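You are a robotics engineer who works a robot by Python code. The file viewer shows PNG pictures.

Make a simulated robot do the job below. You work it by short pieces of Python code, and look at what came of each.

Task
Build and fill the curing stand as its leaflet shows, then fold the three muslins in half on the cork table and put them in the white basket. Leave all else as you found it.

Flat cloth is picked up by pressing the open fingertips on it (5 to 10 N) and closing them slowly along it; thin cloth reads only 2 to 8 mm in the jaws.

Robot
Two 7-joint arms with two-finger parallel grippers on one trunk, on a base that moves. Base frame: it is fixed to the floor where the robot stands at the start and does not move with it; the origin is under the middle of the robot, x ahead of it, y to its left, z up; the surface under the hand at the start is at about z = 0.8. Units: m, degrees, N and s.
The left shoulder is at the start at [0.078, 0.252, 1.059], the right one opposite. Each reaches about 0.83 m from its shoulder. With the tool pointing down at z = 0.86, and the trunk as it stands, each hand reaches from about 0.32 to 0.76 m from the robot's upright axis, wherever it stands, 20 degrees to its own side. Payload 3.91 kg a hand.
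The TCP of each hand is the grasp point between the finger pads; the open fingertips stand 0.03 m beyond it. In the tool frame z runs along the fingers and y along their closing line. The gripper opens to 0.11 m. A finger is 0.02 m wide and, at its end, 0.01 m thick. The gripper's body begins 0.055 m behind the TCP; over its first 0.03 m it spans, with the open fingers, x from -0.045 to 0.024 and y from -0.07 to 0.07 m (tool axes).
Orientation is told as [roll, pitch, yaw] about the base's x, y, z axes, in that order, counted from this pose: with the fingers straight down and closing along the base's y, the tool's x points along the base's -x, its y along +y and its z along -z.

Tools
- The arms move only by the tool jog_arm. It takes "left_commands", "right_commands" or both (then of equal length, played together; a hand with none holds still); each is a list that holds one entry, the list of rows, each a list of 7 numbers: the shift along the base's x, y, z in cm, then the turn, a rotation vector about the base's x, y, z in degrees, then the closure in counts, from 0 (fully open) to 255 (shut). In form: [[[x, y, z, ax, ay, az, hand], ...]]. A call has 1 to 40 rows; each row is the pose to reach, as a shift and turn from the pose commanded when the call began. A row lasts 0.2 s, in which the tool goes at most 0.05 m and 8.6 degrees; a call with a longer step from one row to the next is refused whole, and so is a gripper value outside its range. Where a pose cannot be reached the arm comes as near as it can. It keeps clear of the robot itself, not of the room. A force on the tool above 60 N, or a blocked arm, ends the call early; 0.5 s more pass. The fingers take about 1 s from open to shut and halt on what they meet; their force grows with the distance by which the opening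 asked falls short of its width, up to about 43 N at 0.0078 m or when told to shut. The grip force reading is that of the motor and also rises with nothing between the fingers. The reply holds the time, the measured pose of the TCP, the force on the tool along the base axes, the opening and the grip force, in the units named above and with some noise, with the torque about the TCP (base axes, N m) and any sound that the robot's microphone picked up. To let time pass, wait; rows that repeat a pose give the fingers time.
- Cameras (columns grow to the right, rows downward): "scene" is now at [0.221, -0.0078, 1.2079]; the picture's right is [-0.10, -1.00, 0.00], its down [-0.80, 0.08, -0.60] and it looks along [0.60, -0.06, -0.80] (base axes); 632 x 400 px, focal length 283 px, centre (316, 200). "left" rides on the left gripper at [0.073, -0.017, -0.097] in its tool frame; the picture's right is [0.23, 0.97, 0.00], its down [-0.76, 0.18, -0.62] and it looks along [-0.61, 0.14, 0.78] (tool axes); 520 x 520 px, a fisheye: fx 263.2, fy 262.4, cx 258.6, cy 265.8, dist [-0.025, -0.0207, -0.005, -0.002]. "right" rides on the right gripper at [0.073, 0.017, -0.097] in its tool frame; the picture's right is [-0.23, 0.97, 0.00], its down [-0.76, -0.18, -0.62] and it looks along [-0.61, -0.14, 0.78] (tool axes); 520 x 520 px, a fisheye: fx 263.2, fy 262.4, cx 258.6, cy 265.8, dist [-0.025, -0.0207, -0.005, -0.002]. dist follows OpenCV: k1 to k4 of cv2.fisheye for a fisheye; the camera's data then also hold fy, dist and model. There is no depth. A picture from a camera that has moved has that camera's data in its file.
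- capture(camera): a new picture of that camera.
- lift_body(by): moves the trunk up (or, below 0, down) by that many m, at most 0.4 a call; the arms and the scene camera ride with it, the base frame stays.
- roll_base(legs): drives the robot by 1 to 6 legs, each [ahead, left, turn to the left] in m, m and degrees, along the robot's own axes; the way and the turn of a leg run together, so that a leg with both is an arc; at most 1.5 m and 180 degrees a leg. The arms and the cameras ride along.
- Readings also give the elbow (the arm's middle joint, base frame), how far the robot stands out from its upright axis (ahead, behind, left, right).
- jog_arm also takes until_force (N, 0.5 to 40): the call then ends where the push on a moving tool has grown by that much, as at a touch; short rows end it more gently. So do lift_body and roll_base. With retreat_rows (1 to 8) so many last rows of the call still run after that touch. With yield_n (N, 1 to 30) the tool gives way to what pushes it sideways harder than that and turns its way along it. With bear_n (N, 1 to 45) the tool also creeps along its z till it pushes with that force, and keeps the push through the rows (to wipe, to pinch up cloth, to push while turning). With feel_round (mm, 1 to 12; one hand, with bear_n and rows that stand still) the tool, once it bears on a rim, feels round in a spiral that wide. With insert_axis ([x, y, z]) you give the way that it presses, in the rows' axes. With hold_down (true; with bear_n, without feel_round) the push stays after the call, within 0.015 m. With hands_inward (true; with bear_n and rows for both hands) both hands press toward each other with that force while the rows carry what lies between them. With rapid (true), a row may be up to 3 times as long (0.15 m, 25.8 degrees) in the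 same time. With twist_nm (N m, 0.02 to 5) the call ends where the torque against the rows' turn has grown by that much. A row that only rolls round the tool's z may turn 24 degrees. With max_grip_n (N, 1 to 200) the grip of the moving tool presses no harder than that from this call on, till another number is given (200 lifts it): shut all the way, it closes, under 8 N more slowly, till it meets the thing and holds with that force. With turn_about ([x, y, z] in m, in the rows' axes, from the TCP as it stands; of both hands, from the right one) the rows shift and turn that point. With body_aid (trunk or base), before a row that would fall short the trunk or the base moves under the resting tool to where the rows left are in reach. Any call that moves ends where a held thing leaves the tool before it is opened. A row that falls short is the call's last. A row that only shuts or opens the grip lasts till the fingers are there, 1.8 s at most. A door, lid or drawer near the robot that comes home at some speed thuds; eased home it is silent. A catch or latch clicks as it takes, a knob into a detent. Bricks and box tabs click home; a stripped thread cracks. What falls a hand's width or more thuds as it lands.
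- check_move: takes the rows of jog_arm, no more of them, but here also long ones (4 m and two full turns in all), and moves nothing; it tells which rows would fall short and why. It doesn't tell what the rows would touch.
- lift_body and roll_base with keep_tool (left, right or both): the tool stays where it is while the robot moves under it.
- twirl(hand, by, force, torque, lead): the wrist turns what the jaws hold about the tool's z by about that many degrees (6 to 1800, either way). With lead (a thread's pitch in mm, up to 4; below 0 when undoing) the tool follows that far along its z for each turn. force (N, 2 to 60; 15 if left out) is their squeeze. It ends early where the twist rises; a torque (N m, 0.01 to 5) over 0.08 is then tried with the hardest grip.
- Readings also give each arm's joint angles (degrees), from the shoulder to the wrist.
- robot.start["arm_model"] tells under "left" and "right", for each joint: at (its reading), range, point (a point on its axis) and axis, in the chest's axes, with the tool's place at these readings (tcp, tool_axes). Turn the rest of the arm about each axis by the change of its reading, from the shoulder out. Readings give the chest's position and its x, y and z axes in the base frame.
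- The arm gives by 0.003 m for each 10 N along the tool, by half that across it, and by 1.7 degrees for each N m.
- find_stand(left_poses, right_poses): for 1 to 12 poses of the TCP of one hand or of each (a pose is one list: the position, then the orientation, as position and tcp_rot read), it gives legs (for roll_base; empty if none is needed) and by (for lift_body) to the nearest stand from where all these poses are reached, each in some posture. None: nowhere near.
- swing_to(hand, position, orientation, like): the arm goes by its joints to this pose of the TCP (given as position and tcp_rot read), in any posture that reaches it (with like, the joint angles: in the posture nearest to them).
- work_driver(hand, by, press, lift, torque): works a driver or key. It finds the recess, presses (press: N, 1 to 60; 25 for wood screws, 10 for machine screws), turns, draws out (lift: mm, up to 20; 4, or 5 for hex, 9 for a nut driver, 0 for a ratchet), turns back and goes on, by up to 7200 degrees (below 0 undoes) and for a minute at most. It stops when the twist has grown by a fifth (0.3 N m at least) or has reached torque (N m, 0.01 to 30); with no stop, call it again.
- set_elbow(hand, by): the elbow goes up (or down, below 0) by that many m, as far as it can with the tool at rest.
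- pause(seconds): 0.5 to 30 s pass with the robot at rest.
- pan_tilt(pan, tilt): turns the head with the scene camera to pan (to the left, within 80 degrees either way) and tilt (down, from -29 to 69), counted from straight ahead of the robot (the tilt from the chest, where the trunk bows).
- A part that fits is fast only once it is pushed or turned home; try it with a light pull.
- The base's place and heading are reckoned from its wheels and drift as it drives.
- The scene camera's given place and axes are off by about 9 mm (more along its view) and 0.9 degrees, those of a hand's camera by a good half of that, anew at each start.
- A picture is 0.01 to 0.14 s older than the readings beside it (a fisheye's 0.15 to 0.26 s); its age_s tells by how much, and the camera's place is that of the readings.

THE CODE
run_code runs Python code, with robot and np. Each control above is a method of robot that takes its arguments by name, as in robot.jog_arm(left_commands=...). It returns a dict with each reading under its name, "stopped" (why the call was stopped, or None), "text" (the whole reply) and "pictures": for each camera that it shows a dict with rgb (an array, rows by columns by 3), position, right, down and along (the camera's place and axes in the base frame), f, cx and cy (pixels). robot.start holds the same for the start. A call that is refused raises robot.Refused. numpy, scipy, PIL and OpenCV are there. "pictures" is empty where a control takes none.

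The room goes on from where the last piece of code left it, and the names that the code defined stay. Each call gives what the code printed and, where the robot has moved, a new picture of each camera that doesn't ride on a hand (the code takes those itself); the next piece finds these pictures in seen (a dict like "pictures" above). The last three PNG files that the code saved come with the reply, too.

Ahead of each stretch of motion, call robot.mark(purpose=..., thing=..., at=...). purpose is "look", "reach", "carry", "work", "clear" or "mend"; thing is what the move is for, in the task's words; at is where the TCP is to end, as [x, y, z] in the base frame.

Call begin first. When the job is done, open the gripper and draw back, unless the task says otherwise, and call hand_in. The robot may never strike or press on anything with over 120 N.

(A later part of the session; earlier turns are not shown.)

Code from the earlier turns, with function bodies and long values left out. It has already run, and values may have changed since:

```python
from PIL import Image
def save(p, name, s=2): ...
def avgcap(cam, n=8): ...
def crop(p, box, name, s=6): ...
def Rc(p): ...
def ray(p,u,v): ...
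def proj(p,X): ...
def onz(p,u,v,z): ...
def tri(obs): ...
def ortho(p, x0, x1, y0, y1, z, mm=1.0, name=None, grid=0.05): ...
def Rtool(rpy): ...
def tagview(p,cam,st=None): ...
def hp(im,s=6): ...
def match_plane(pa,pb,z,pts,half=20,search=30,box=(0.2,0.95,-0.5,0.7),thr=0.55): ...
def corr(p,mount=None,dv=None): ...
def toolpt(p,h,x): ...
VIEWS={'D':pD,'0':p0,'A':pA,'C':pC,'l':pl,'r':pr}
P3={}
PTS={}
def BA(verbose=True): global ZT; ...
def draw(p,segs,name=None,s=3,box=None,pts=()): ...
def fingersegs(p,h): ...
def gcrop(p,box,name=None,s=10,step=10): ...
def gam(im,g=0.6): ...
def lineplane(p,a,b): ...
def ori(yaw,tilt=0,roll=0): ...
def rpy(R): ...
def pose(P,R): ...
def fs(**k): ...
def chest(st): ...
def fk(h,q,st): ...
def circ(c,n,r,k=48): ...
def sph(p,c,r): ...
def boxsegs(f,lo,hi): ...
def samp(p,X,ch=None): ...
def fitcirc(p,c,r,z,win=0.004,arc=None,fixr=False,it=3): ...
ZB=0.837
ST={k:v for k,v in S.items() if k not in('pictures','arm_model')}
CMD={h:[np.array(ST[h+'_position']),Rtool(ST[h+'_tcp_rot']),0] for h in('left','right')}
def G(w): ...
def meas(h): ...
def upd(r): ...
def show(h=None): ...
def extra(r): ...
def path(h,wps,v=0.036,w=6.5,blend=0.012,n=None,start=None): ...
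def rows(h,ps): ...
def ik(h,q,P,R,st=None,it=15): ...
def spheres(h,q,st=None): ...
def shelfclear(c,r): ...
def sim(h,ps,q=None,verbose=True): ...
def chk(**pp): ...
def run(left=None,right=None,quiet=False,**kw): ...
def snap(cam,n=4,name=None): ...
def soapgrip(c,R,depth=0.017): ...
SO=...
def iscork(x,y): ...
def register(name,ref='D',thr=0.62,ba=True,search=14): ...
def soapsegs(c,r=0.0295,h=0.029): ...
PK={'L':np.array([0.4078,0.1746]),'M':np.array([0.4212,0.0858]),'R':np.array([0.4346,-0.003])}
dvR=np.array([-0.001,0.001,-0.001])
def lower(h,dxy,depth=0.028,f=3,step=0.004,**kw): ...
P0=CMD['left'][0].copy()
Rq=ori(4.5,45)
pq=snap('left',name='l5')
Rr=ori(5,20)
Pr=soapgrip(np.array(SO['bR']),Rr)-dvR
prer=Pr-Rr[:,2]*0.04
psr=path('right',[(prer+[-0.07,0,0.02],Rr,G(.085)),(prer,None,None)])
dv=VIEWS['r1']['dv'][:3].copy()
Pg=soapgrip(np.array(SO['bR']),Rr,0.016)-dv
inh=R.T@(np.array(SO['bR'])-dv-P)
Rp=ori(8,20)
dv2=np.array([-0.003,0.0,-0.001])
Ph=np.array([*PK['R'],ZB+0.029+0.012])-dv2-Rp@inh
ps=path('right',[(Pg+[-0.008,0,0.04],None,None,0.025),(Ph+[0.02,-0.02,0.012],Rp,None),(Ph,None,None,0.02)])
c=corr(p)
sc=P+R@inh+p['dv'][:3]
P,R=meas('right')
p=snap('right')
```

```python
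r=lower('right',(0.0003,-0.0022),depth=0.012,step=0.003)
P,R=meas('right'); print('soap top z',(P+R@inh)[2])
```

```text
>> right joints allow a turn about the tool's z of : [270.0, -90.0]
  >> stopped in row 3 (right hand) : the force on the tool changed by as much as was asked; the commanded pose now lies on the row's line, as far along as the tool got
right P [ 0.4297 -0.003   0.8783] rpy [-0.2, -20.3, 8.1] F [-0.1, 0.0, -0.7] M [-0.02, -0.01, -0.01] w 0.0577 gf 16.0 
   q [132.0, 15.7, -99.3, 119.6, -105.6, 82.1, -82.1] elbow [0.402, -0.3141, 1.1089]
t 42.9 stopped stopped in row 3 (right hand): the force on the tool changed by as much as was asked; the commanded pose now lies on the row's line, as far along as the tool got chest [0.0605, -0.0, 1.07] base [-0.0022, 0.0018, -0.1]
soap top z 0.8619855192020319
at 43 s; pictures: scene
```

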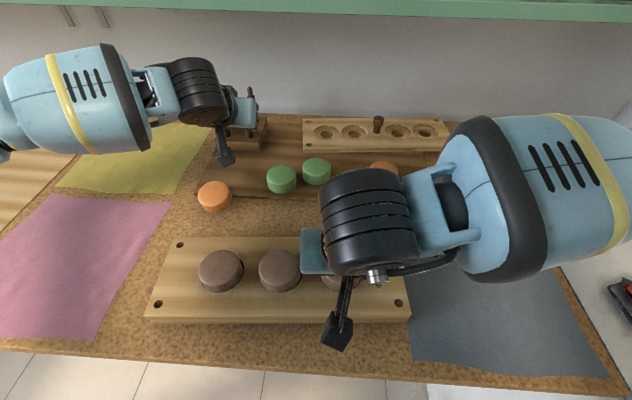

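```python
p=snap('right',name='r3'); register('r3',ba=True); c=corr(p)
P,R=meas('right'); sc=P+R@inh+p['dv'][:3]; print(sc)
print(fitcirc(c,PK['R'],0.032,0.8372,arc=(170,270),win=0.003))
a=draw(c,soapsegs(sc,0.03)+[circ((*PK[k],0.8372),(0,0,1),0.032) for k in PK]+soapsegs((*PK['M'],0.858),0.03),None,s=6,box=(180,140,470,290))
b=gcrop(p,(180,140,470,290),s=6)
Image.fromarray(gam(np.vstack([a,b]),0.6)).save('a.png')
```

```text
r3 matches 15 median shift mm [7.1 1.8]
rms 0.3829622474870362 n 827 >3: 1 ZT 0.8018 0.001
scene [  2.5  -9.4 -14.8] [-0.19  0.48 -0.42] sd [0.7 1.  0.8] [0.09 0.09 0.07]
left [-2.1 -2.8  4. ] [-0.13 -0.26  0.58] sd [0.6 0.6 0.9] [0.14 0.13 0.13]
right [-3.3 -2.3 -3.4] [ 0.67 -0.13  0.42] sd [0.6 0.6 1. ] [0.15 0.14 0.13]
  D [-0. -0.  0.] [-0.01  0.01  0.02]
  0 [-0.   0.1  0.1] [ 0.01 -0.01  0.02]
  A [ 0.  -0.1 -0.1] [-0.03  0.02 -0.04]
  C [ 0.1 -0.1  0. ] [-0.03 -0.03 -0.  ]
  l [ 0.5  1.2 -0.1] [ 0.08 -0.02  0.09]
  r [ 0.2  0.8 -1.6] [-0.14  0.03 -0.38]
  l1 [-0.1  1.6  1. ] [ 0.06  0.03 -0.05]
  l2 [0.5 0.6 0.6] [ 0.04 -0.15 -0.14]
  l3 [-0.2  4.6 -0.2] [ 0.1  -0.05 -0.02]
  l4 [2.1 1.2 1.3] [ 0.04 -0.04 -0.06]
  l5 [0. 0. 0.] [0. 0. 0.]
  r1 [-5.4 -0.3 -2.6] [-0.04  0.05  0.06]
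  r2 [-2.6 -2.4  0.6] [0.1  0.07 0.09]
  r3 [-4.3 -0.9 -1.5] [0.1  0.1  0.03]
FL [0.4443 0.2602 0.8383]
NL [0.348  0.2457 0.8386]
FR [ 0.495  -0.0749  0.8371]
NR [ 0.3983 -0.0896  0.8371]
[ 0.4332 -0.0028  0.8605]
(array([ 0.4335, -0.0032,  0.0311]), 0.19333609785710376)
at 43 s; pictures: a.png
```

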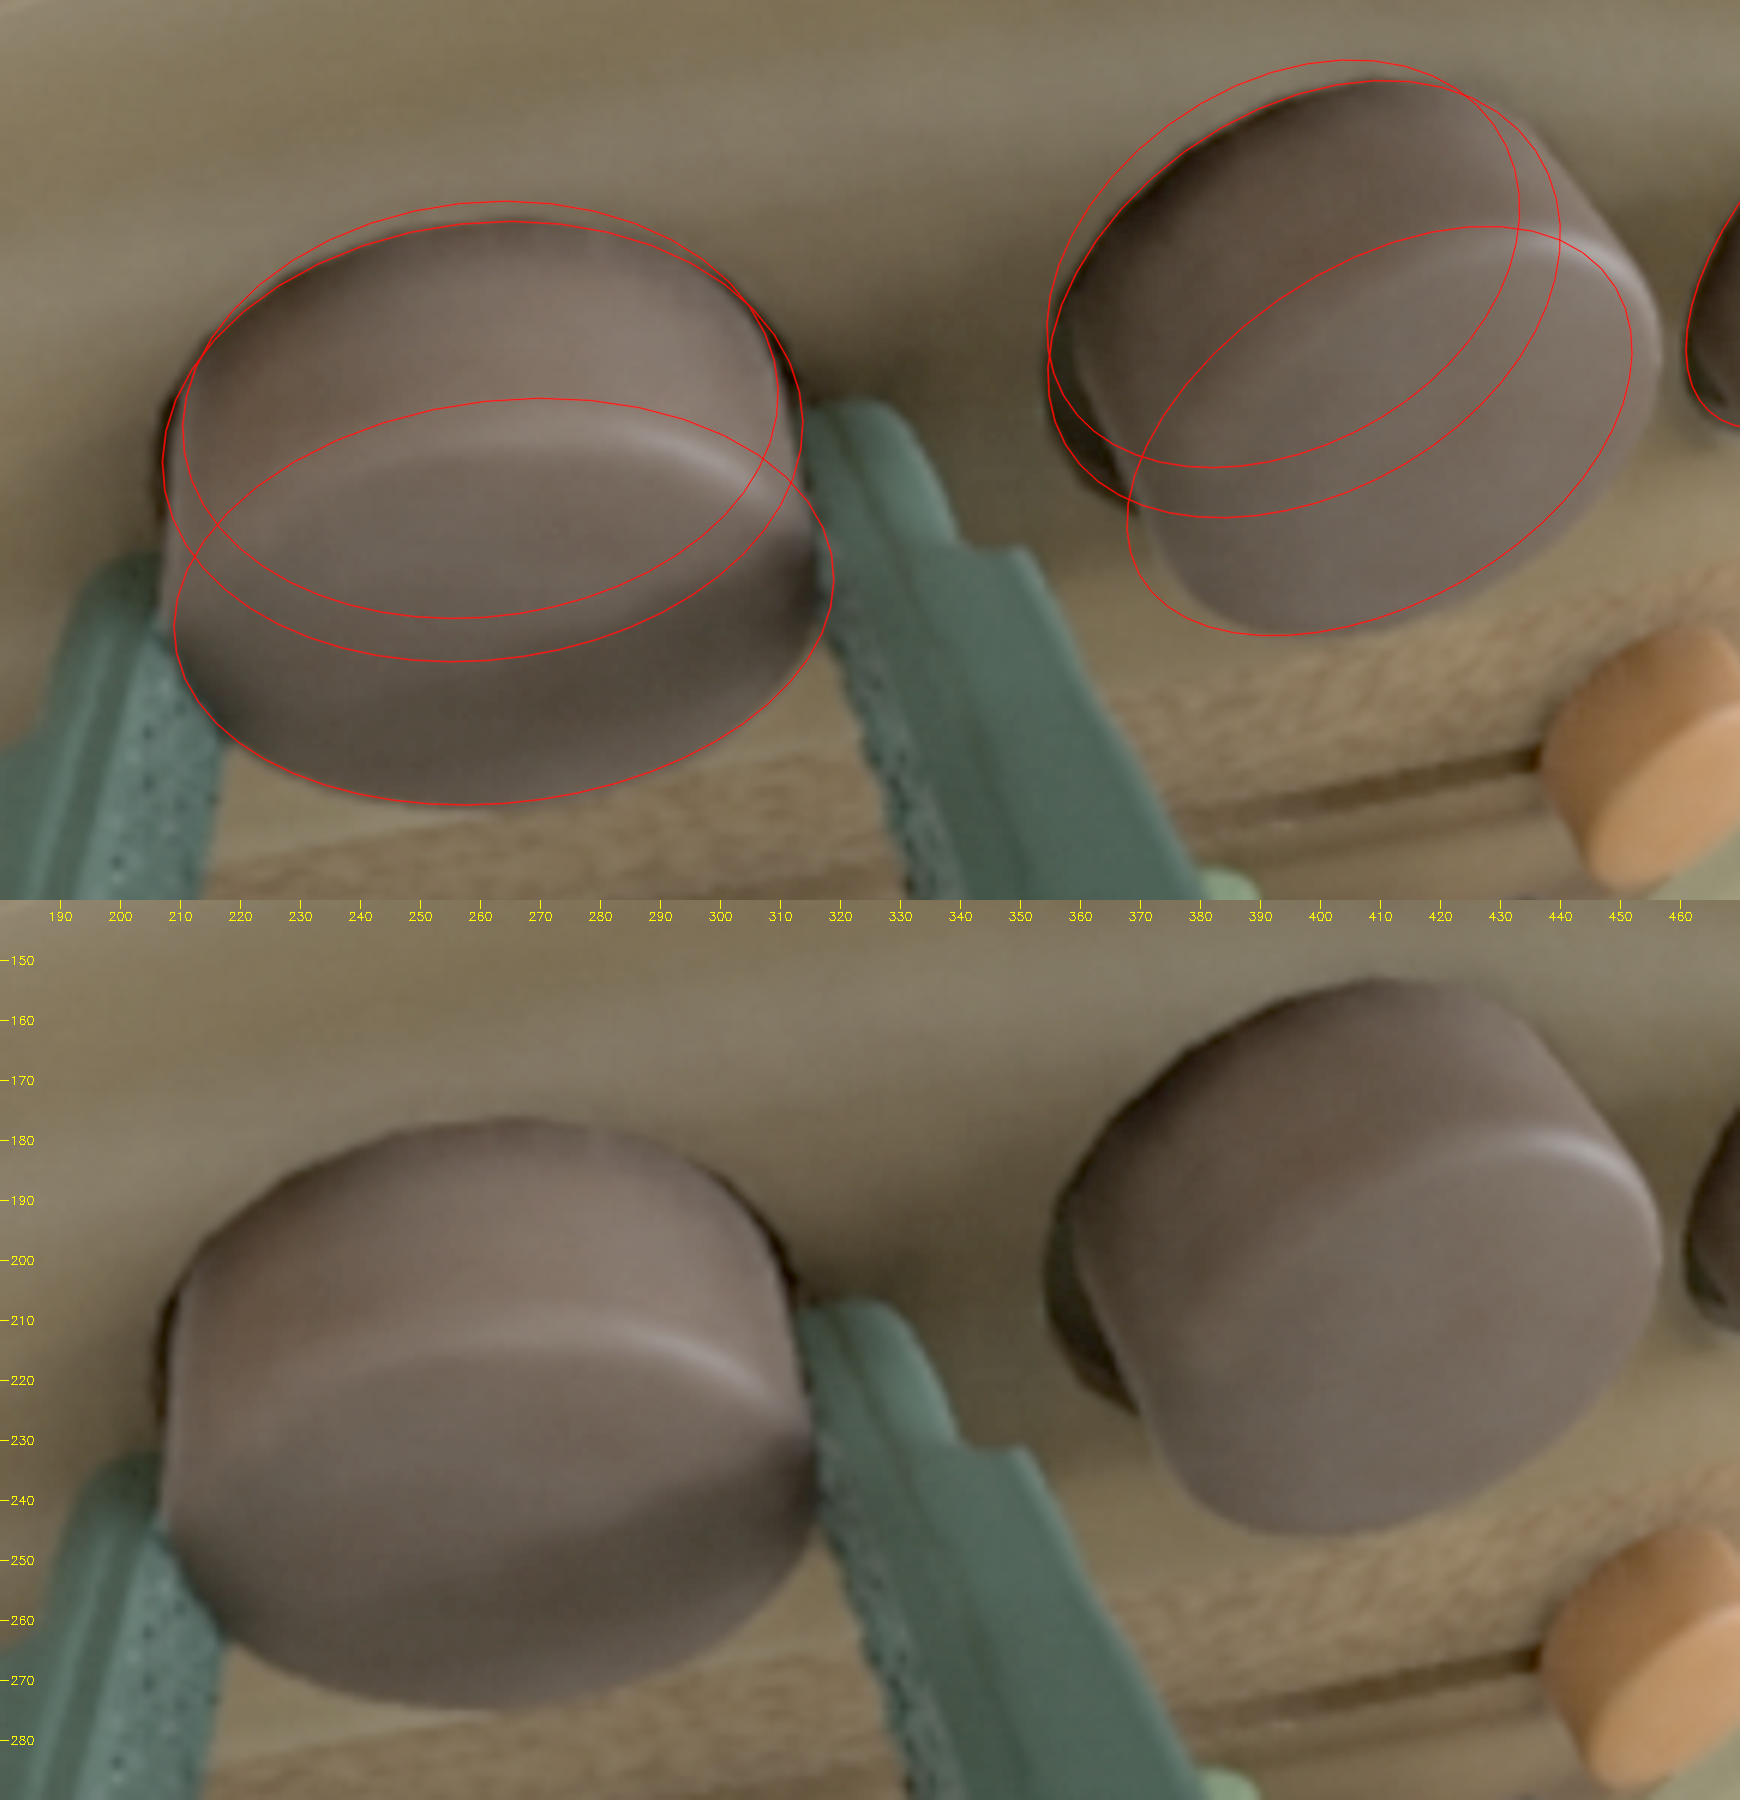

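```python
P0,R_,_=CMD['right']; P0=P0.copy()
robot.mark(purpose='clear',thing='brown soap (right)',at=[0.52,-0.27,0.97])
run(right=[(P0,R_,G(.072))],quiet=True)
ps=path('right',[(P0+[0,0,0.05],None,G(.074),0.025),((0.52,-0.27,0.97),ori(9,30),G(.06))]); sim('right',ps); run(right=ps)
pq=snap('left',n=8,name='l5'); c=corr(pq)
pE=snap('scene',n=8,name='E')
a=gcrop(pq,(205,110,385,320),s=6); Image.fromarray(gam(a,0.6)).save('a.png')
gcrop(pE,(130,225,430,335),'b.png',s=6)
```

```text
>> left_mean force : [1.98, 1.05, -0.26]
  >> right_mean force : [-0.14, 0.16, -0.09]
  >> right joints allow a turn about the tool's z of : [270.0, -90.0]
right sim rows 12 shelf clearance (np.float64(0.162), 'body', 11) err 0.0002 q [ 139.   63.  -96.  123. -102.   75. -127.] elbow [ 0.2476 -0.5353  1.1083]
  >> right joints allow a turn about the tool's z of : [300.0, -40.0]
right P [ 0.5203 -0.2707  0.9698] rpy [0.5, -29.5, 8.9] F [-0.4, 0.1, -0.1] M [-0.02, -0.05, -0.01] w 0.0614 gf 0.0 
   q [138.9, 63.2, -95.2, 122.7, -101.5, 75.1, -127.2] elbow [0.247, -0.5358, 1.1081]
t 46.3 stopped None chest [0.0603, 0.0, 1.0708] base [-0.0022, 0.0018, -0.1]
at 46 s; pictures: scene, a.png, b.png
```

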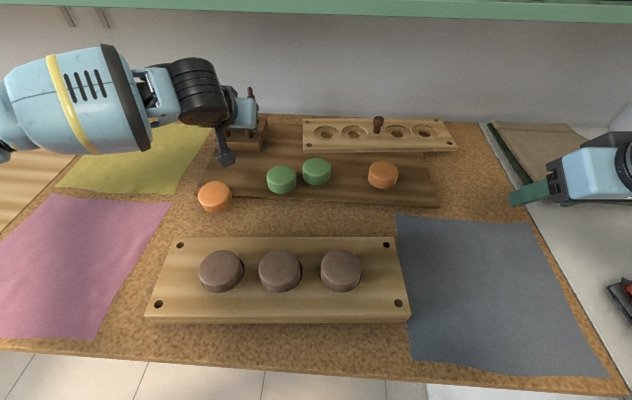

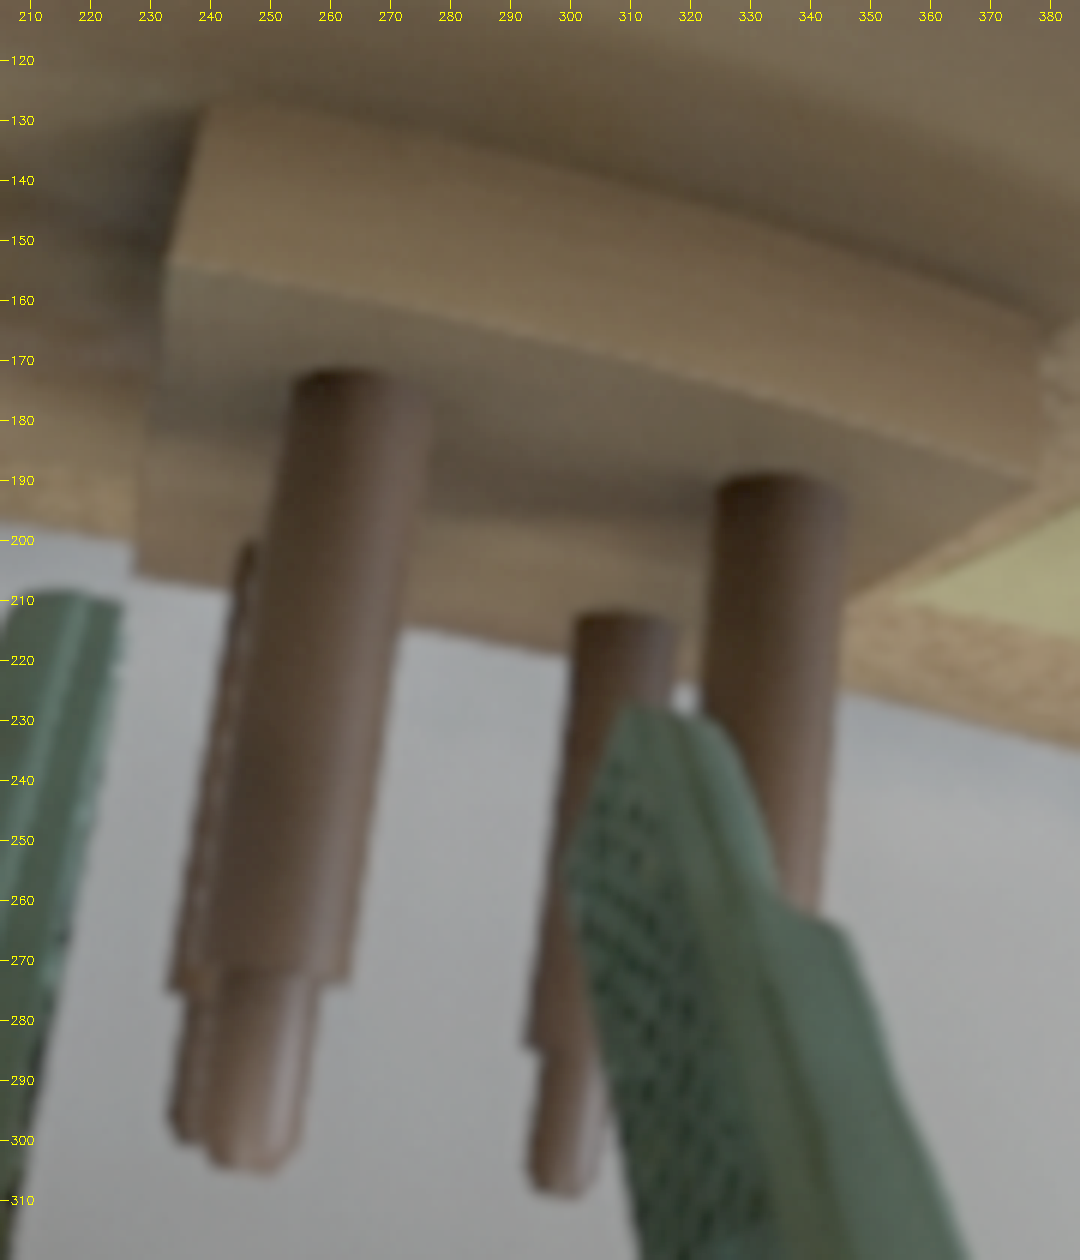

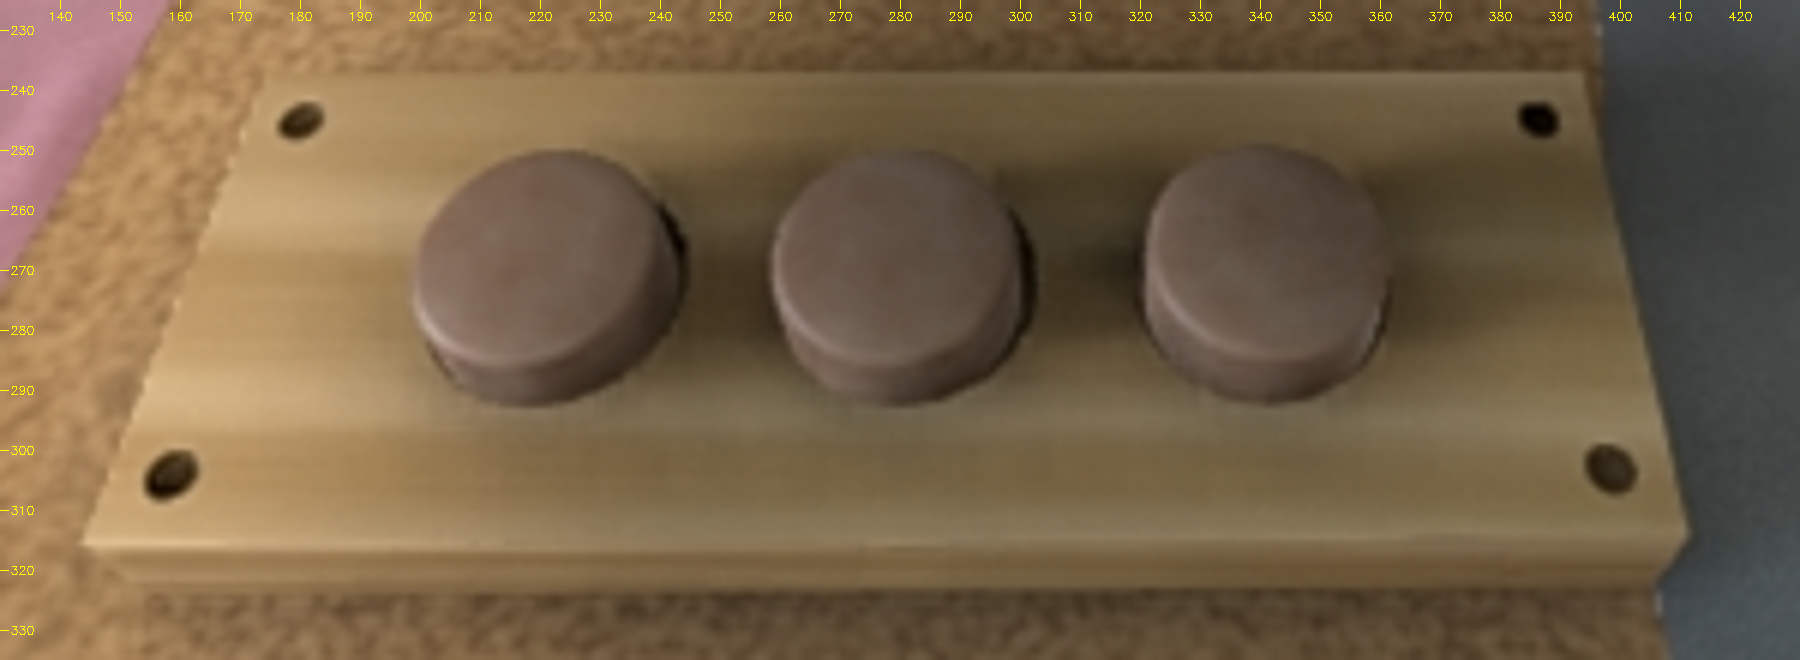

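```python
P3['pNRf']={'D':(250,135.7),'r':(458.6,284.5),'0':(177.7,118.2),'A':(428.3,248),'l':(211.2,323.5),'l5':(265.3,175.3)}
P3['pNLf']={'D':(227,134.8),'r':(474,278.3),'0':(151.5,120.6),'l5':(335,193.3)}
P3['pFLf']={'D':(233.2,120.8),'0':(155.7,104.5),'A':(416.5,227.7),'l5':(309,214.3)}
P3['pNRt']={'D':(243.3,102),'A':(436.2,217.5),'r':(475,309.5),'0':(160.5,80.8),'l5':(246.8,300)}
P3['pFLt']={'D':(225.6,87.2),'A':(423,198.7),'r':(482,318),'0':(137.4,67.3),'l5':(299,305.5)}
P3['pFRt']={'D':(249.4,88.2),'A':(445.8,206.5),'0':(165.2,65.3),'l5':(238.8,296.5)}
P3['pNLt']={'D':(218,100.5),'A':(412.5,208.3),'r':(489,302),'0':(130.8,83.3)}
P3['hNR']={'D':(258.5,142.3),'l5':(233,153),'A':(434,257.5),'r':(453.3,279)}
register('E',ba=False); register('l5',ba=False,ref='l'); BA()
c=corr(VIEWS['l5'])
def postsegs(x,y,z0=0.835,zs=0.9045,zt=0.925,r=0.008,rt=0.0055):
    return [circ((x,y,z0),(0,0,1),r),circ((x,y,zs),(0,0,1),r),circ((x,y,zt-0.003),(0,0,1),rt)]
draw(c,postsegs(*PTS['pNRf'][:2])+postsegs(*PTS['pNLf'][:2])+postsegs(*PTS['pFLf'][:2]),'a.png',s=6,box=(205,110,385,320))
```

```text
E matches 85 median shift mm [ 0.2 -0. ]
too few 0
rms 0.368757511716802 n 1127 >3: 1 ZT 0.8016 0.001
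scene [  2.4  -9.5 -14.5] [-0.22  0.5  -0.41] sd [0.6 0.9 0.7] [0.08 0.08 0.07]
left [-2.2 -2.8  4.2] [-0.13 -0.27  0.66] sd [0.5 0.6 0.9] [0.13 0.12 0.12]
right [-3.3 -2.4 -3.3] [ 0.65 -0.14  0.45] sd [0.6 0.6 0.9] [0.14 0.14 0.13]
  D [-0. -0.  0.] [-0.    0.01  0.01]
  0 [0.  0.1 0.1] [ 0.01 -0.02  0.01]
  A [ 0.  -0.1 -0.1] [-0.04  0.03 -0.04]
  C [ 0.1 -0.1  0. ] [-0.03 -0.03 -0.  ]
  l [ 0.4  1.  -0.3] [ 0.03 -0.01  0.13]
  r [-0.1  0.8 -1.9] [-0.15 -0.01 -0.39]
  l1 [-0.2  1.3  0.7] [ 0.03  0.02 -0.03]
  l2 [0.3 0.5 0.4] [-0.02 -0.19 -0.12]
  l3 [-0.4  4.6 -0.2] [ 0.12 -0.05 -0.02]
  l4 [2.1 1.3 1.2] [-0.01  0.   -0.05]
  l5 [0.6 0.5 1.2] [0.27 0.01 0.02]
  r1 [-5.6 -0.5 -2.8] [-0.01  0.07  0.06]
  r2 [-2.6 -2.5  0.4] [0.09 0.09 0.09]
  r3 [-4.3 -1.  -1.6] [0.09 0.11 0.02]
  E [ 0. -0. -0.] [0.   0.01 0.02]
FL [0.4444 0.26   0.8381]
NL [0.3481 0.2455 0.8385]
FR [ 0.4949 -0.0751  0.8369]
NR [ 0.3982 -0.0897  0.837 ]
pNRf [0.7575 0.2367 0.8343]
pNLf [0.7493 0.2887 0.8375]
pFLf [0.8098 0.2942 0.836 ]
pNRt [0.7547 0.2366 0.9222]
pFLt [0.8114 0.2954 0.9216]
pFRt [0.8162 0.2411 0.9213]
pNLt [0.7536 0.2917 0.9207]
hNR [0.7327 0.2101 0.8364]
at 46 s; pictures: a.png
```

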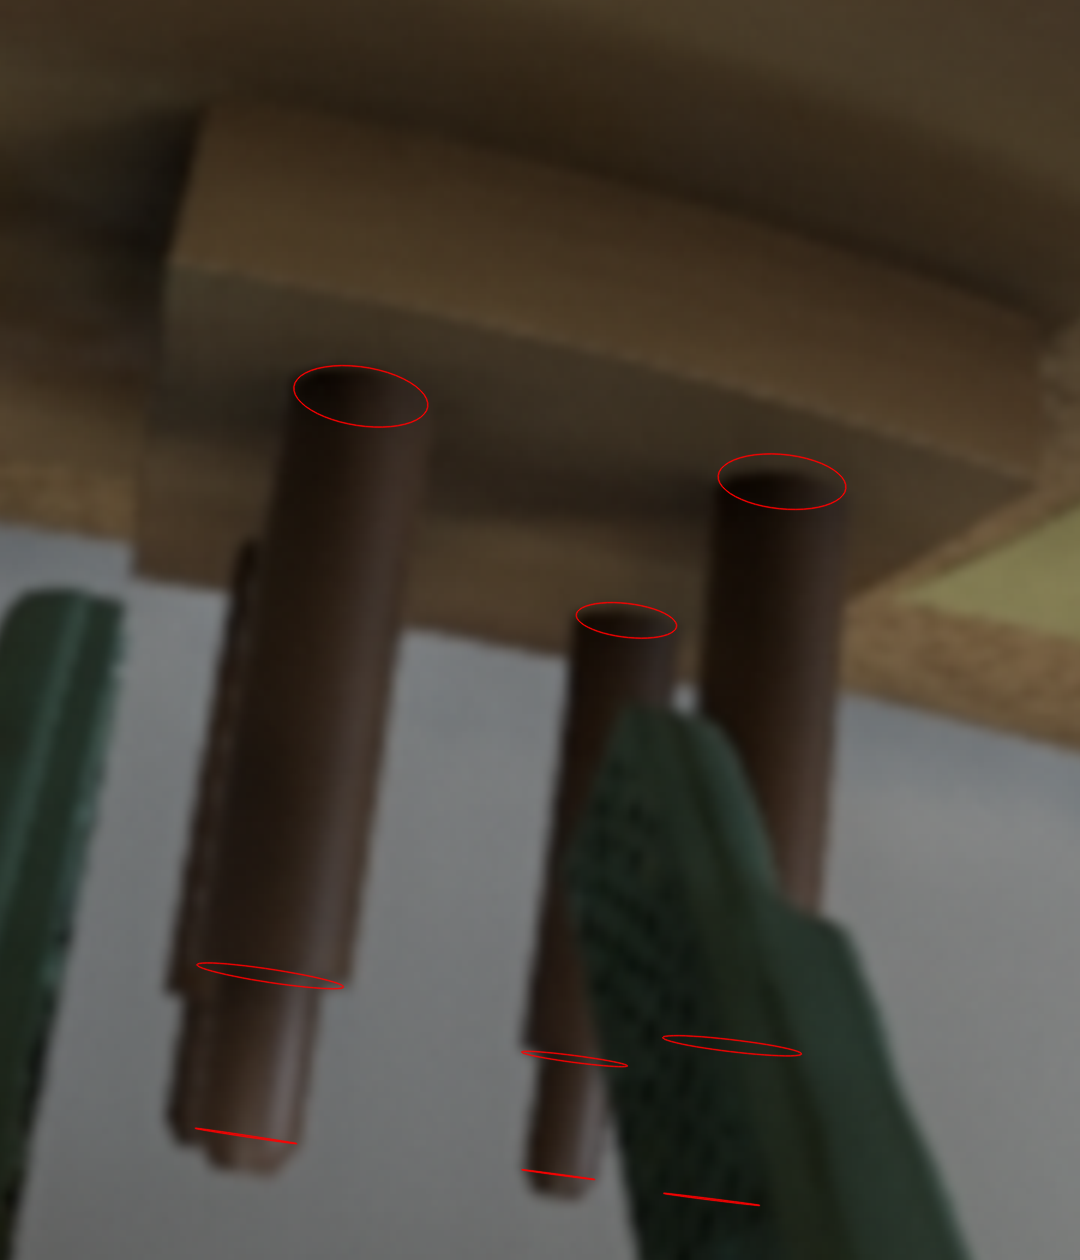

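```python
POST={'NR':(0.7555,0.2367),'NL':(0.7515,0.2905),'FL':(0.811,0.295),'FR':(0.815,0.241)}
dv=VIEWS['l5']['dv'][:3].copy()
Pg=np.array([*POST['NR'],0.886])-dv
robot.mark(purpose='reach',thing='first post',at=list(map(float,Pg)))
ps=path('left',[(Pg,Rq,G(.04))],v=0.02); ps+=[(Pg,Rq,255)]
run(left=ps,max_grip_n=200)
pg=snap('left'); 
assert 0.011<ST['left_grip_width']<0.018
robot.mark(purpose='carry',thing='first post out of its holder',at=list(map(float,Pg+[0,0,0.028])))
run(left=[(Pg+[0,0,d],Rq,255) for d in(0.005,0.012,0.02,0.028)],until_force=8)
p=snap('left'); Image.fromarray(gam(np.hstack([gcrop(pg,(170,90,370,350),s=4),gcrop(p,(170,90,370,350),s=4)]))).save('a.png')
```

```text
>> left joints allow a turn about the tool's z of : [250.0, -180.0]
left P [0.7546 0.2362 0.8845] rpy [-0.4, -44.9, 4.6] F [2.3, 0.6, -0.1] M [-0.12, 0.19, -0.07] w 0.0166 gf 43.5 
   q [121.8, 32.9, -96.4, 74.6, 53.3, -55.1, 60.4] elbow [0.373, 0.4069, 1.054]
t 48.4 stopped None chest [0.0603, 0.0, 1.0708] base [-0.0022, 0.0018, -0.1]
  >> left joints allow a turn about the tool's z of : [240.0, -180.0]
left P [0.7545 0.2359 0.9129] rpy [-0.3, -44.9, 4.5] F [2.1, 1.0, -0.3] M [-0.11, 0.18, -0.09] w 0.0166 gf 43.0 
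   q [124.9, 33.1, -96.4, 75.1, 56.2, -57.0, 58.8] elbow [0.372, 0.409, 1.0691]
t 49.9 stopped None chest [0.0605, -0.0001, 1.0704] base [-0.0023, 0.0018, -0.1]
at 50 s; pictures: scene, a.png
```

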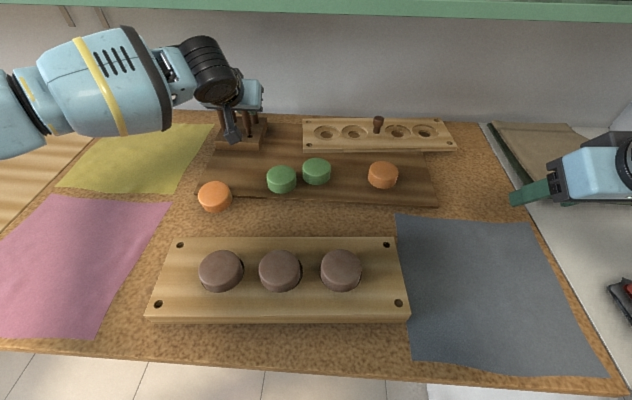

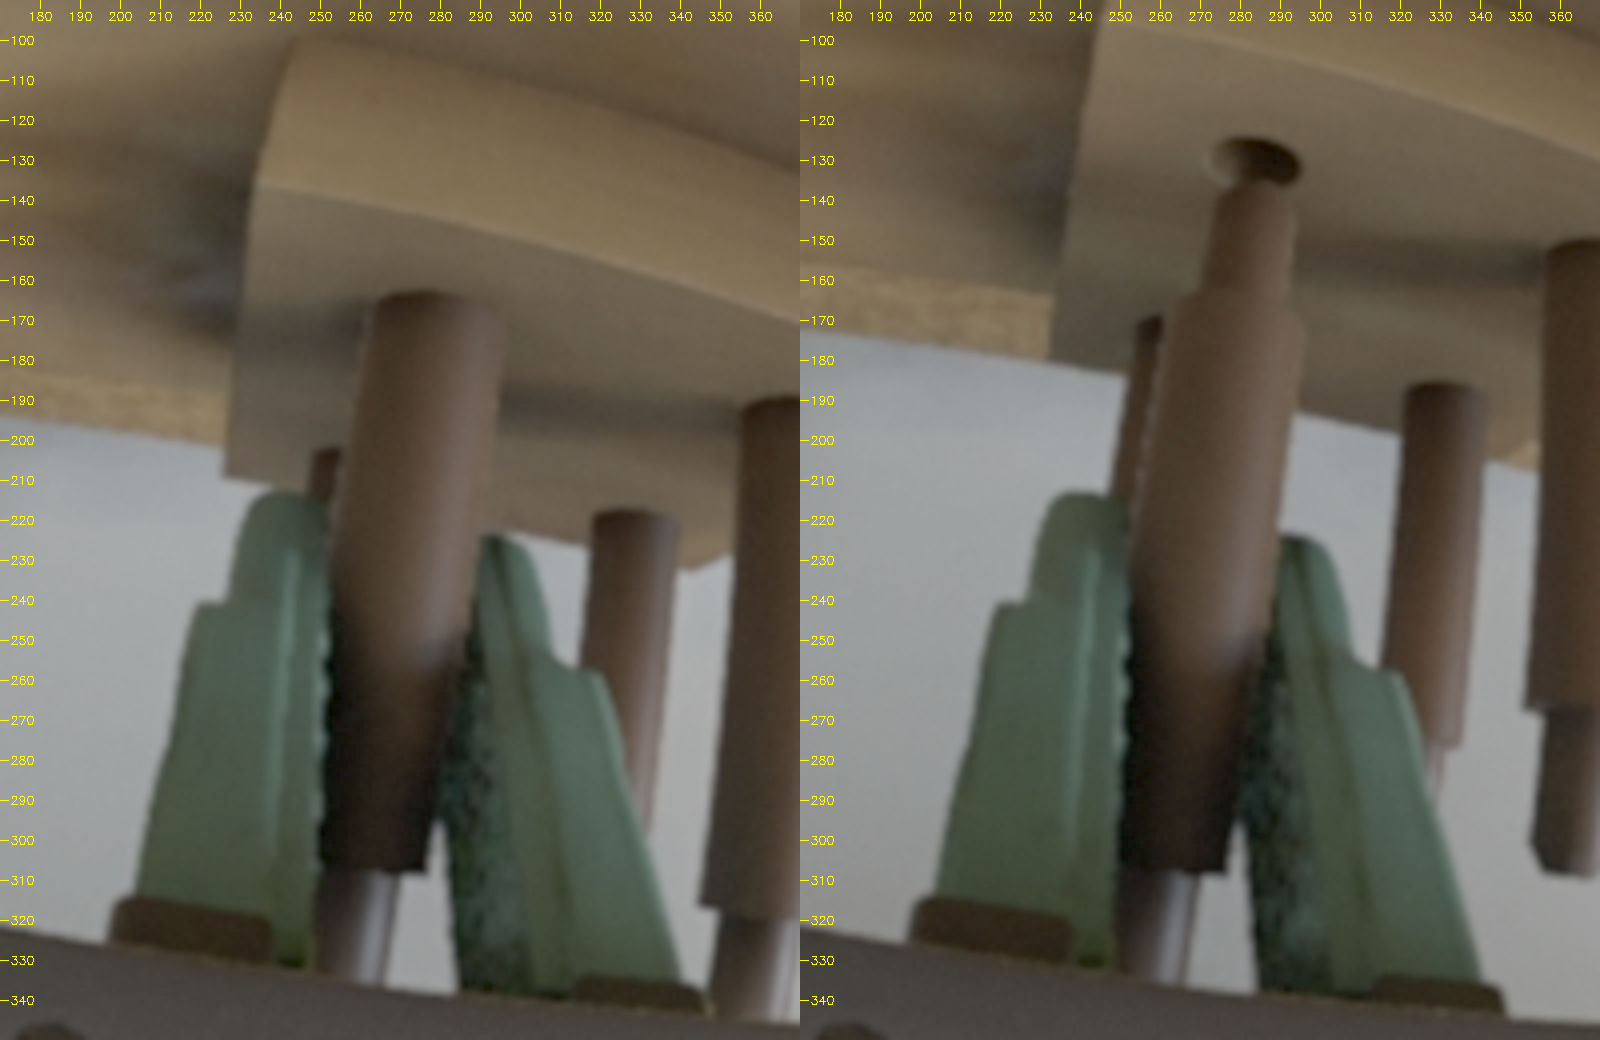

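```python
def inhand_from_hole(p,guess,zh):
    c=corr(p,dv=np.zeros(6)); f,res=fitcirc(c,guess,0.0062,zh,win=0.003); P,R=np.array(p['st']['left_position']),Rtool(p['st']['left_tcp_rot'])
    print('holder hole',f,res); return c,f
P,R=meas('left'); zh=0.836-dv[2]
c=corr(p,dv=np.zeros(6)); g=onz(c,283.5,130.5,zh); print(g); c,f=inhand_from_hole(p,g,zh)
# shoulder of the post in the tool frame
sh=R.T@(np.array([f[0],f[1],zh+(P[2]-pg['st']['left_position'][2])])-P); print('shoulder in tool',sh, 'world offset',R@sh)
HOLE={k:PTS[k].copy() for k in('FL','NL','FR','NR')}
PLACED=[]
def postclear(h,ps,q=None,held=None):
    q=ST[h+'_joint angles'] if q is None else q; worst=(9,)
    obs=[(HOLE[k][:2],0.008,0.928,k) for k in PLACED]+[(PK[k],0.03,0.861,'soap'+k) for k in PK]+[(np.array(SO[k][:2]),0.03,0.837,k) for k in('gL','gR','oL','oR')]
    for i,(p_,r_,g_) in enumerate(ps):
        q,e=ik(h,q,p_,r_); sp=spheres(h,q)
        if held is not None: sp.append(('held',p_+r_@held-[0,0,0.016],0.006))
        for nm,c_,rad in sp:
            for o,ro,zt,k in obs:
                d=np.hypot(max(np.linalg.norm(c_[:2]-o)-ro,0),max(c_[2]-zt,0))-rad
                if d<worst[0]: worst=(round(d,3),nm,k,i)
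    print('  object clearance',worst)
Ri=ori(-35,45); dve=np.array([0.001,0.003,0.0])
Ph=HOLE['FR']+[0,0,0.028]-Ri@sh-dve
robot.mark(purpose='carry',thing='first post to the far right hole',at=list(map(float,Ph-[0,0,0.028])))
Pc=CMD['left'][0]
ps=path('left',[(Pc+[-0.06,-0.02,0.006],None,None),(Ph+[0.02,0.03,0.018],Ri,None),(Ph,None,None,0.02)])
sim('left',ps); postclear('left',ps,held=sh); chk(left=ps)
```

```text
[0.7578 0.2354 0.8348]
holder hole [0.7581 0.2358 0.0059] 0.2817988694163565
shoulder in tool [ 0.0325 -0.0002  0.0377] world offset [ 0.0036 -0.0001 -0.0497]
left sim rows 15 shelf clearance (np.float64(0.035), 'wrist', 0) err 0.0 q [126.  15. -96. 115.  48. -69.  76.] elbow [0.4064 0.3074 1.0791]
  object clearance (np.float64(0.014), 'held', 'gL', 4)
check: every row is in reach
at 50 s; pictures: scene
```

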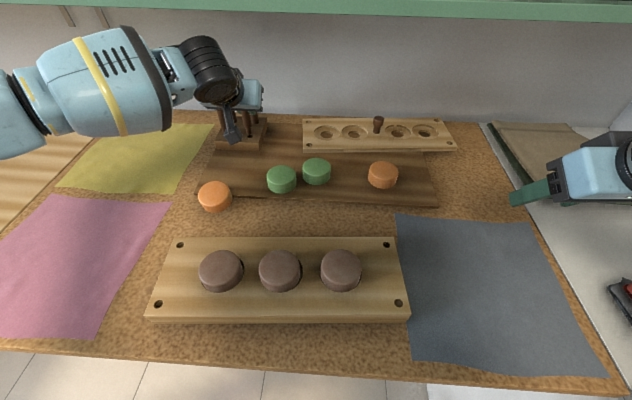

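```python
run(left=ps)
p=snap('left',n=6,name='l6'); pS=snap('scene',n=6); pR=snap('right',n=6); register('l6')
c=corr(p); P,R=meas('left'); dv=p['dv'][:3]
def heldsegs(P,R,sh):
    s=P+R@sh; return [circ(s,(0,0,1),0.008),circ(s-[0,0,0.017],(0,0,1),0.0055),circ(s+[0,0,0.068],(0,0,1),0.008)]
print('shoulder',P+dv+R@sh,'hole',fitcirc(c,HOLE['FR'],0.006,HOLE['FR'][2],win=0.003))
sg=heldsegs(P+dv,R,sh)+[circ(HOLE['FR'],(0,0,1),0.006)]
a=draw(c,sg,None,s=8,box=(230,100,330,210)); u,v=proj(corr(pS),HOLE['FR']).astype(int)
b=draw(corr(pS),sg,None,s=8,box=(u-50,v-80,u+50,v+30))
Image.fromarray(gam(np.hstack([a,b]))).save('a.png'); save(pR,'b.png',2)
```

```text
>> left joints allow a turn about the tool's z of : [170.0, -160.0]
left P [ 0.4905 -0.0757  0.9145] rpy [0.0, -44.9, -35.2] F [2.6, 0.9, 0.9] M [-0.04, 0.33, -0.22] w 0.0166 gf 42.7 
   q [125.5, 14.7, -95.3, 115.2, 47.5, -68.8, 75.7] elbow [0.4059, 0.3078, 1.077]
t 53.2 stopped None chest [0.06, -0.0001, 1.0726] base [-0.0022, 0.0018, -0.1]
l6 matches 8 median shift mm [-3.3 -4.1]
rms 0.37577778267004536 n 1149 >3: 1 ZT 0.8016 0.001
scene [  2.5  -9.4 -14.6] [-0.22  0.53 -0.38] sd [0.6 0.9 0.7] [0.08 0.08 0.07]
left [-2.1 -2.8  4.2] [-0.13 -0.29  0.73] sd [0.5 0.5 0.8] [0.12 0.12 0.12]
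right [-3.3 -2.4 -3.4] [ 0.65 -0.17  0.46] sd [0.6 0.6 0.9] [0.14 0.14 0.13]
  D [-0.  0.  0.] [-0.    0.01  0.01]
  0 [0.  0.1 0.1] [ 0.02 -0.02  0.01]
  A [ 0.  -0.1 -0.1] [-0.04  0.03 -0.04]
  C [ 0.1 -0.1  0. ] [-0.04 -0.03 -0.01]
  l [ 0.5  0.7 -0.3] [ 0.   -0.02  0.16]
  r [-0.3  0.7 -1.9] [-0.14 -0.01 -0.39]
  l1 [-0.2  0.9  0.6] [ 0.02  0.01 -0.02]
  l2 [0.3 0.2 0.4] [-0.06 -0.21 -0.11]
  l3 [-0.7  4.3  0. ] [ 0.13 -0.06  0.01]
  l4 [1.9 1.  1.1] [-0.05  0.03 -0.04]
  l5 [0.6 0.1 1.1] [0.24 0.01 0.02]
  r1 [-5.9 -0.8 -2.8] [-0.02  0.07  0.06]
  r2 [-2.7 -2.6  0.4] [0.09 0.09 0.08]
  r3 [-4.5 -1.2 -1.7] [0.08 0.11 0.02]
  E [-0.  0. -0.] [0.   0.01 0.02]
  l6 [1.8 3.1 0. ] [ 0.2  -0.1  -0.02]
FL [0.4444 0.2598 0.8381]
NL [0.3481 0.2454 0.8385]
FR [ 0.4947 -0.0753  0.8369]
NR [ 0.398  -0.0899  0.8369]
pNRf [0.7574 0.2363 0.8343]
pNLf [0.7492 0.2882 0.8375]
pFLf [0.8098 0.2937 0.836 ]
pNRt [0.7547 0.2362 0.9222]
pFLt [0.8113 0.2949 0.9215]
pFRt [0.8162 0.2407 0.9212]
pNLt [0.7535 0.2912 0.9207]
hNR [0.7327 0.2097 0.8363]
shoulder [ 0.4952 -0.0748  0.8649] hole (array([ 0.4958, -0.0766,  0.0061]), 0.21830708853777775)
at 53 s; pictures: scene, a.png, b.png
```

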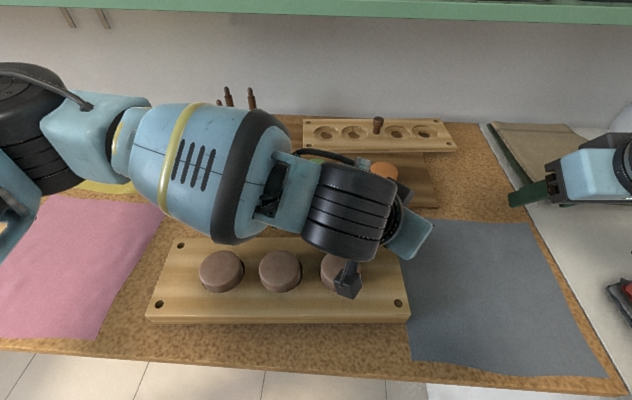

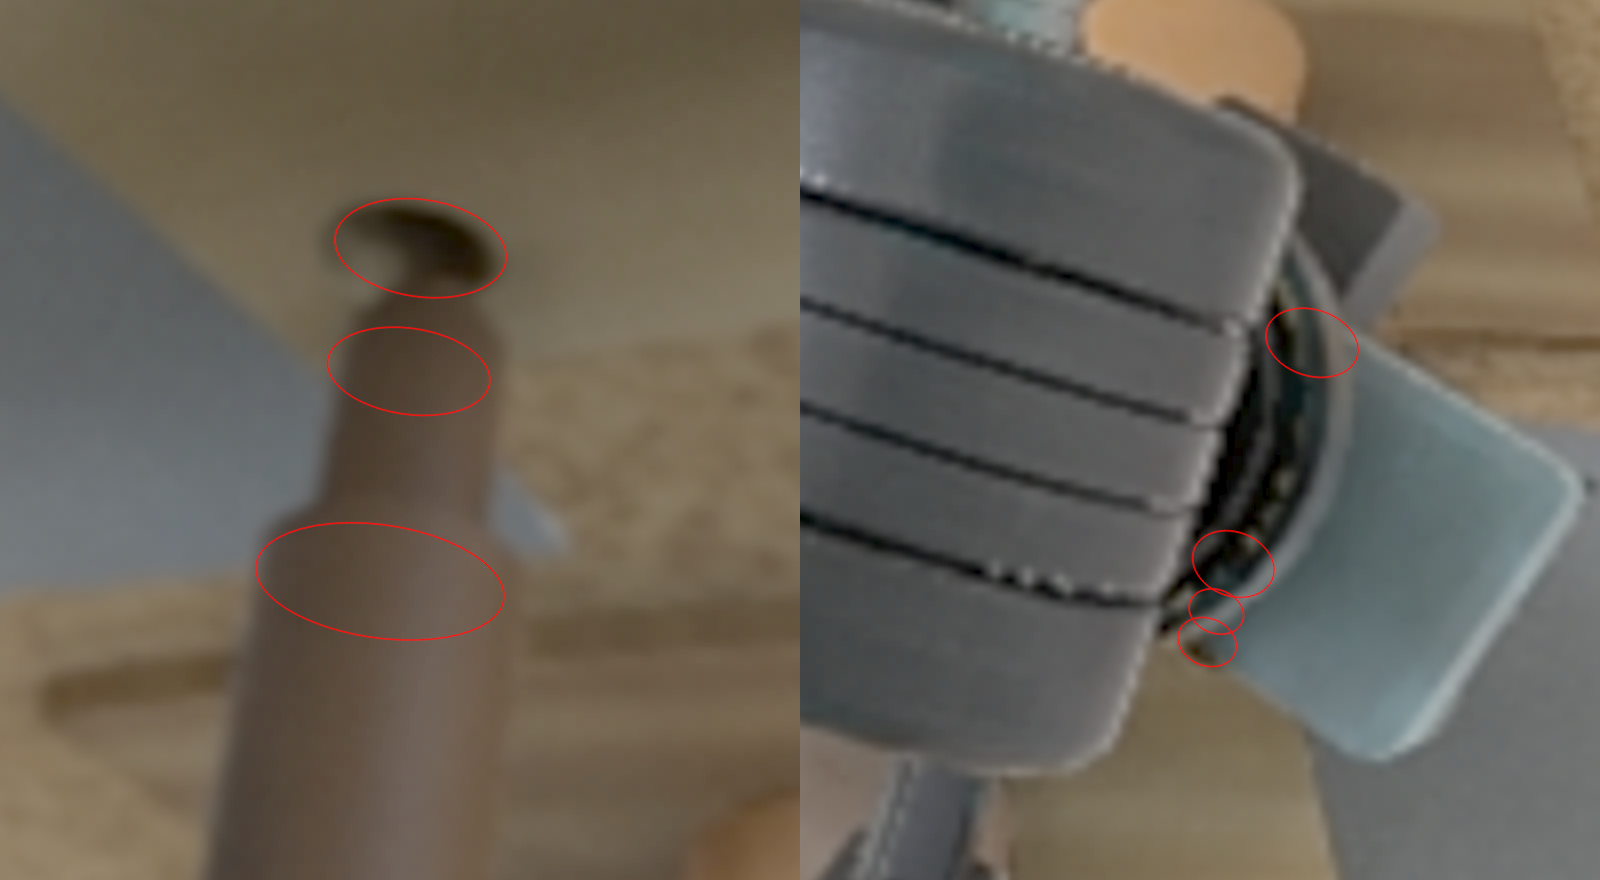

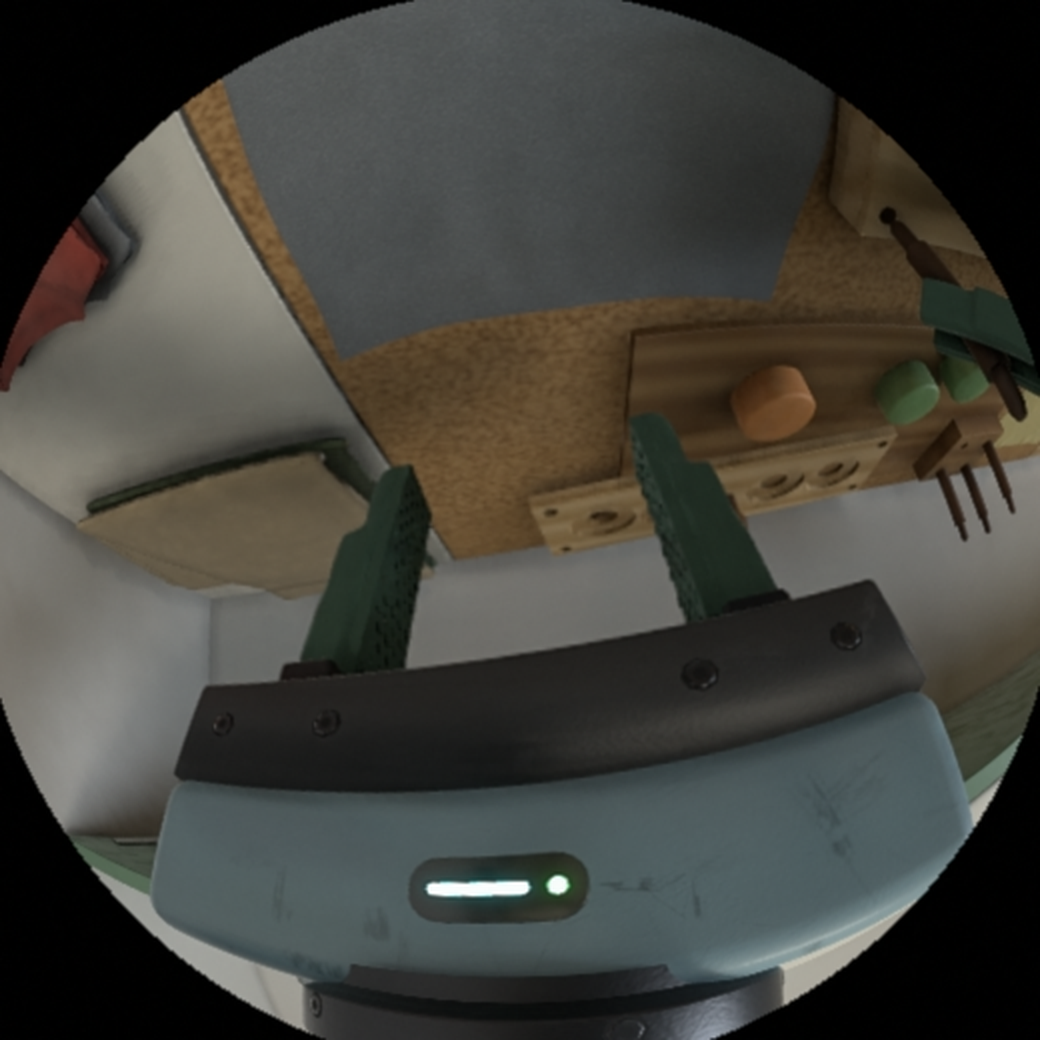

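```python
VIEWS['r4']=pR; register('r4',ba=False)
P3['FR']['r4']=(444,107.7); P3['FR']['l6']=tuple(proj(c,[0.4958,-0.0766,0.8369])); BA(False)
cR=corr(pR); c=corr(p); print(PTS['FR'],pR['dv'],p['dv'])
dv=p['dv'][:3]; sg=heldsegs(P+dv,R,sh)+[circ(PTS['FR'],(0,0,1),0.006)]
a=draw(cR,sg,None,s=14,box=(425,90,485,150)); b=gcrop(pR,(425,90,485,150),s=14)
Image.fromarray(gam(np.hstack([a,b]),0.5)).save('a.png')
```

```text
r4 matches 15 median shift mm [ 8.9 -1.4]
[ 0.4946 -0.0755  0.838 ] [-0.0036  0.0009 -0.0026  0.002   0.0029  0.0022] [ 0.0019  0.0033 -0.0001  0.0033 -0.0037 -0.002 ]
at 53 s; pictures: a.png
```

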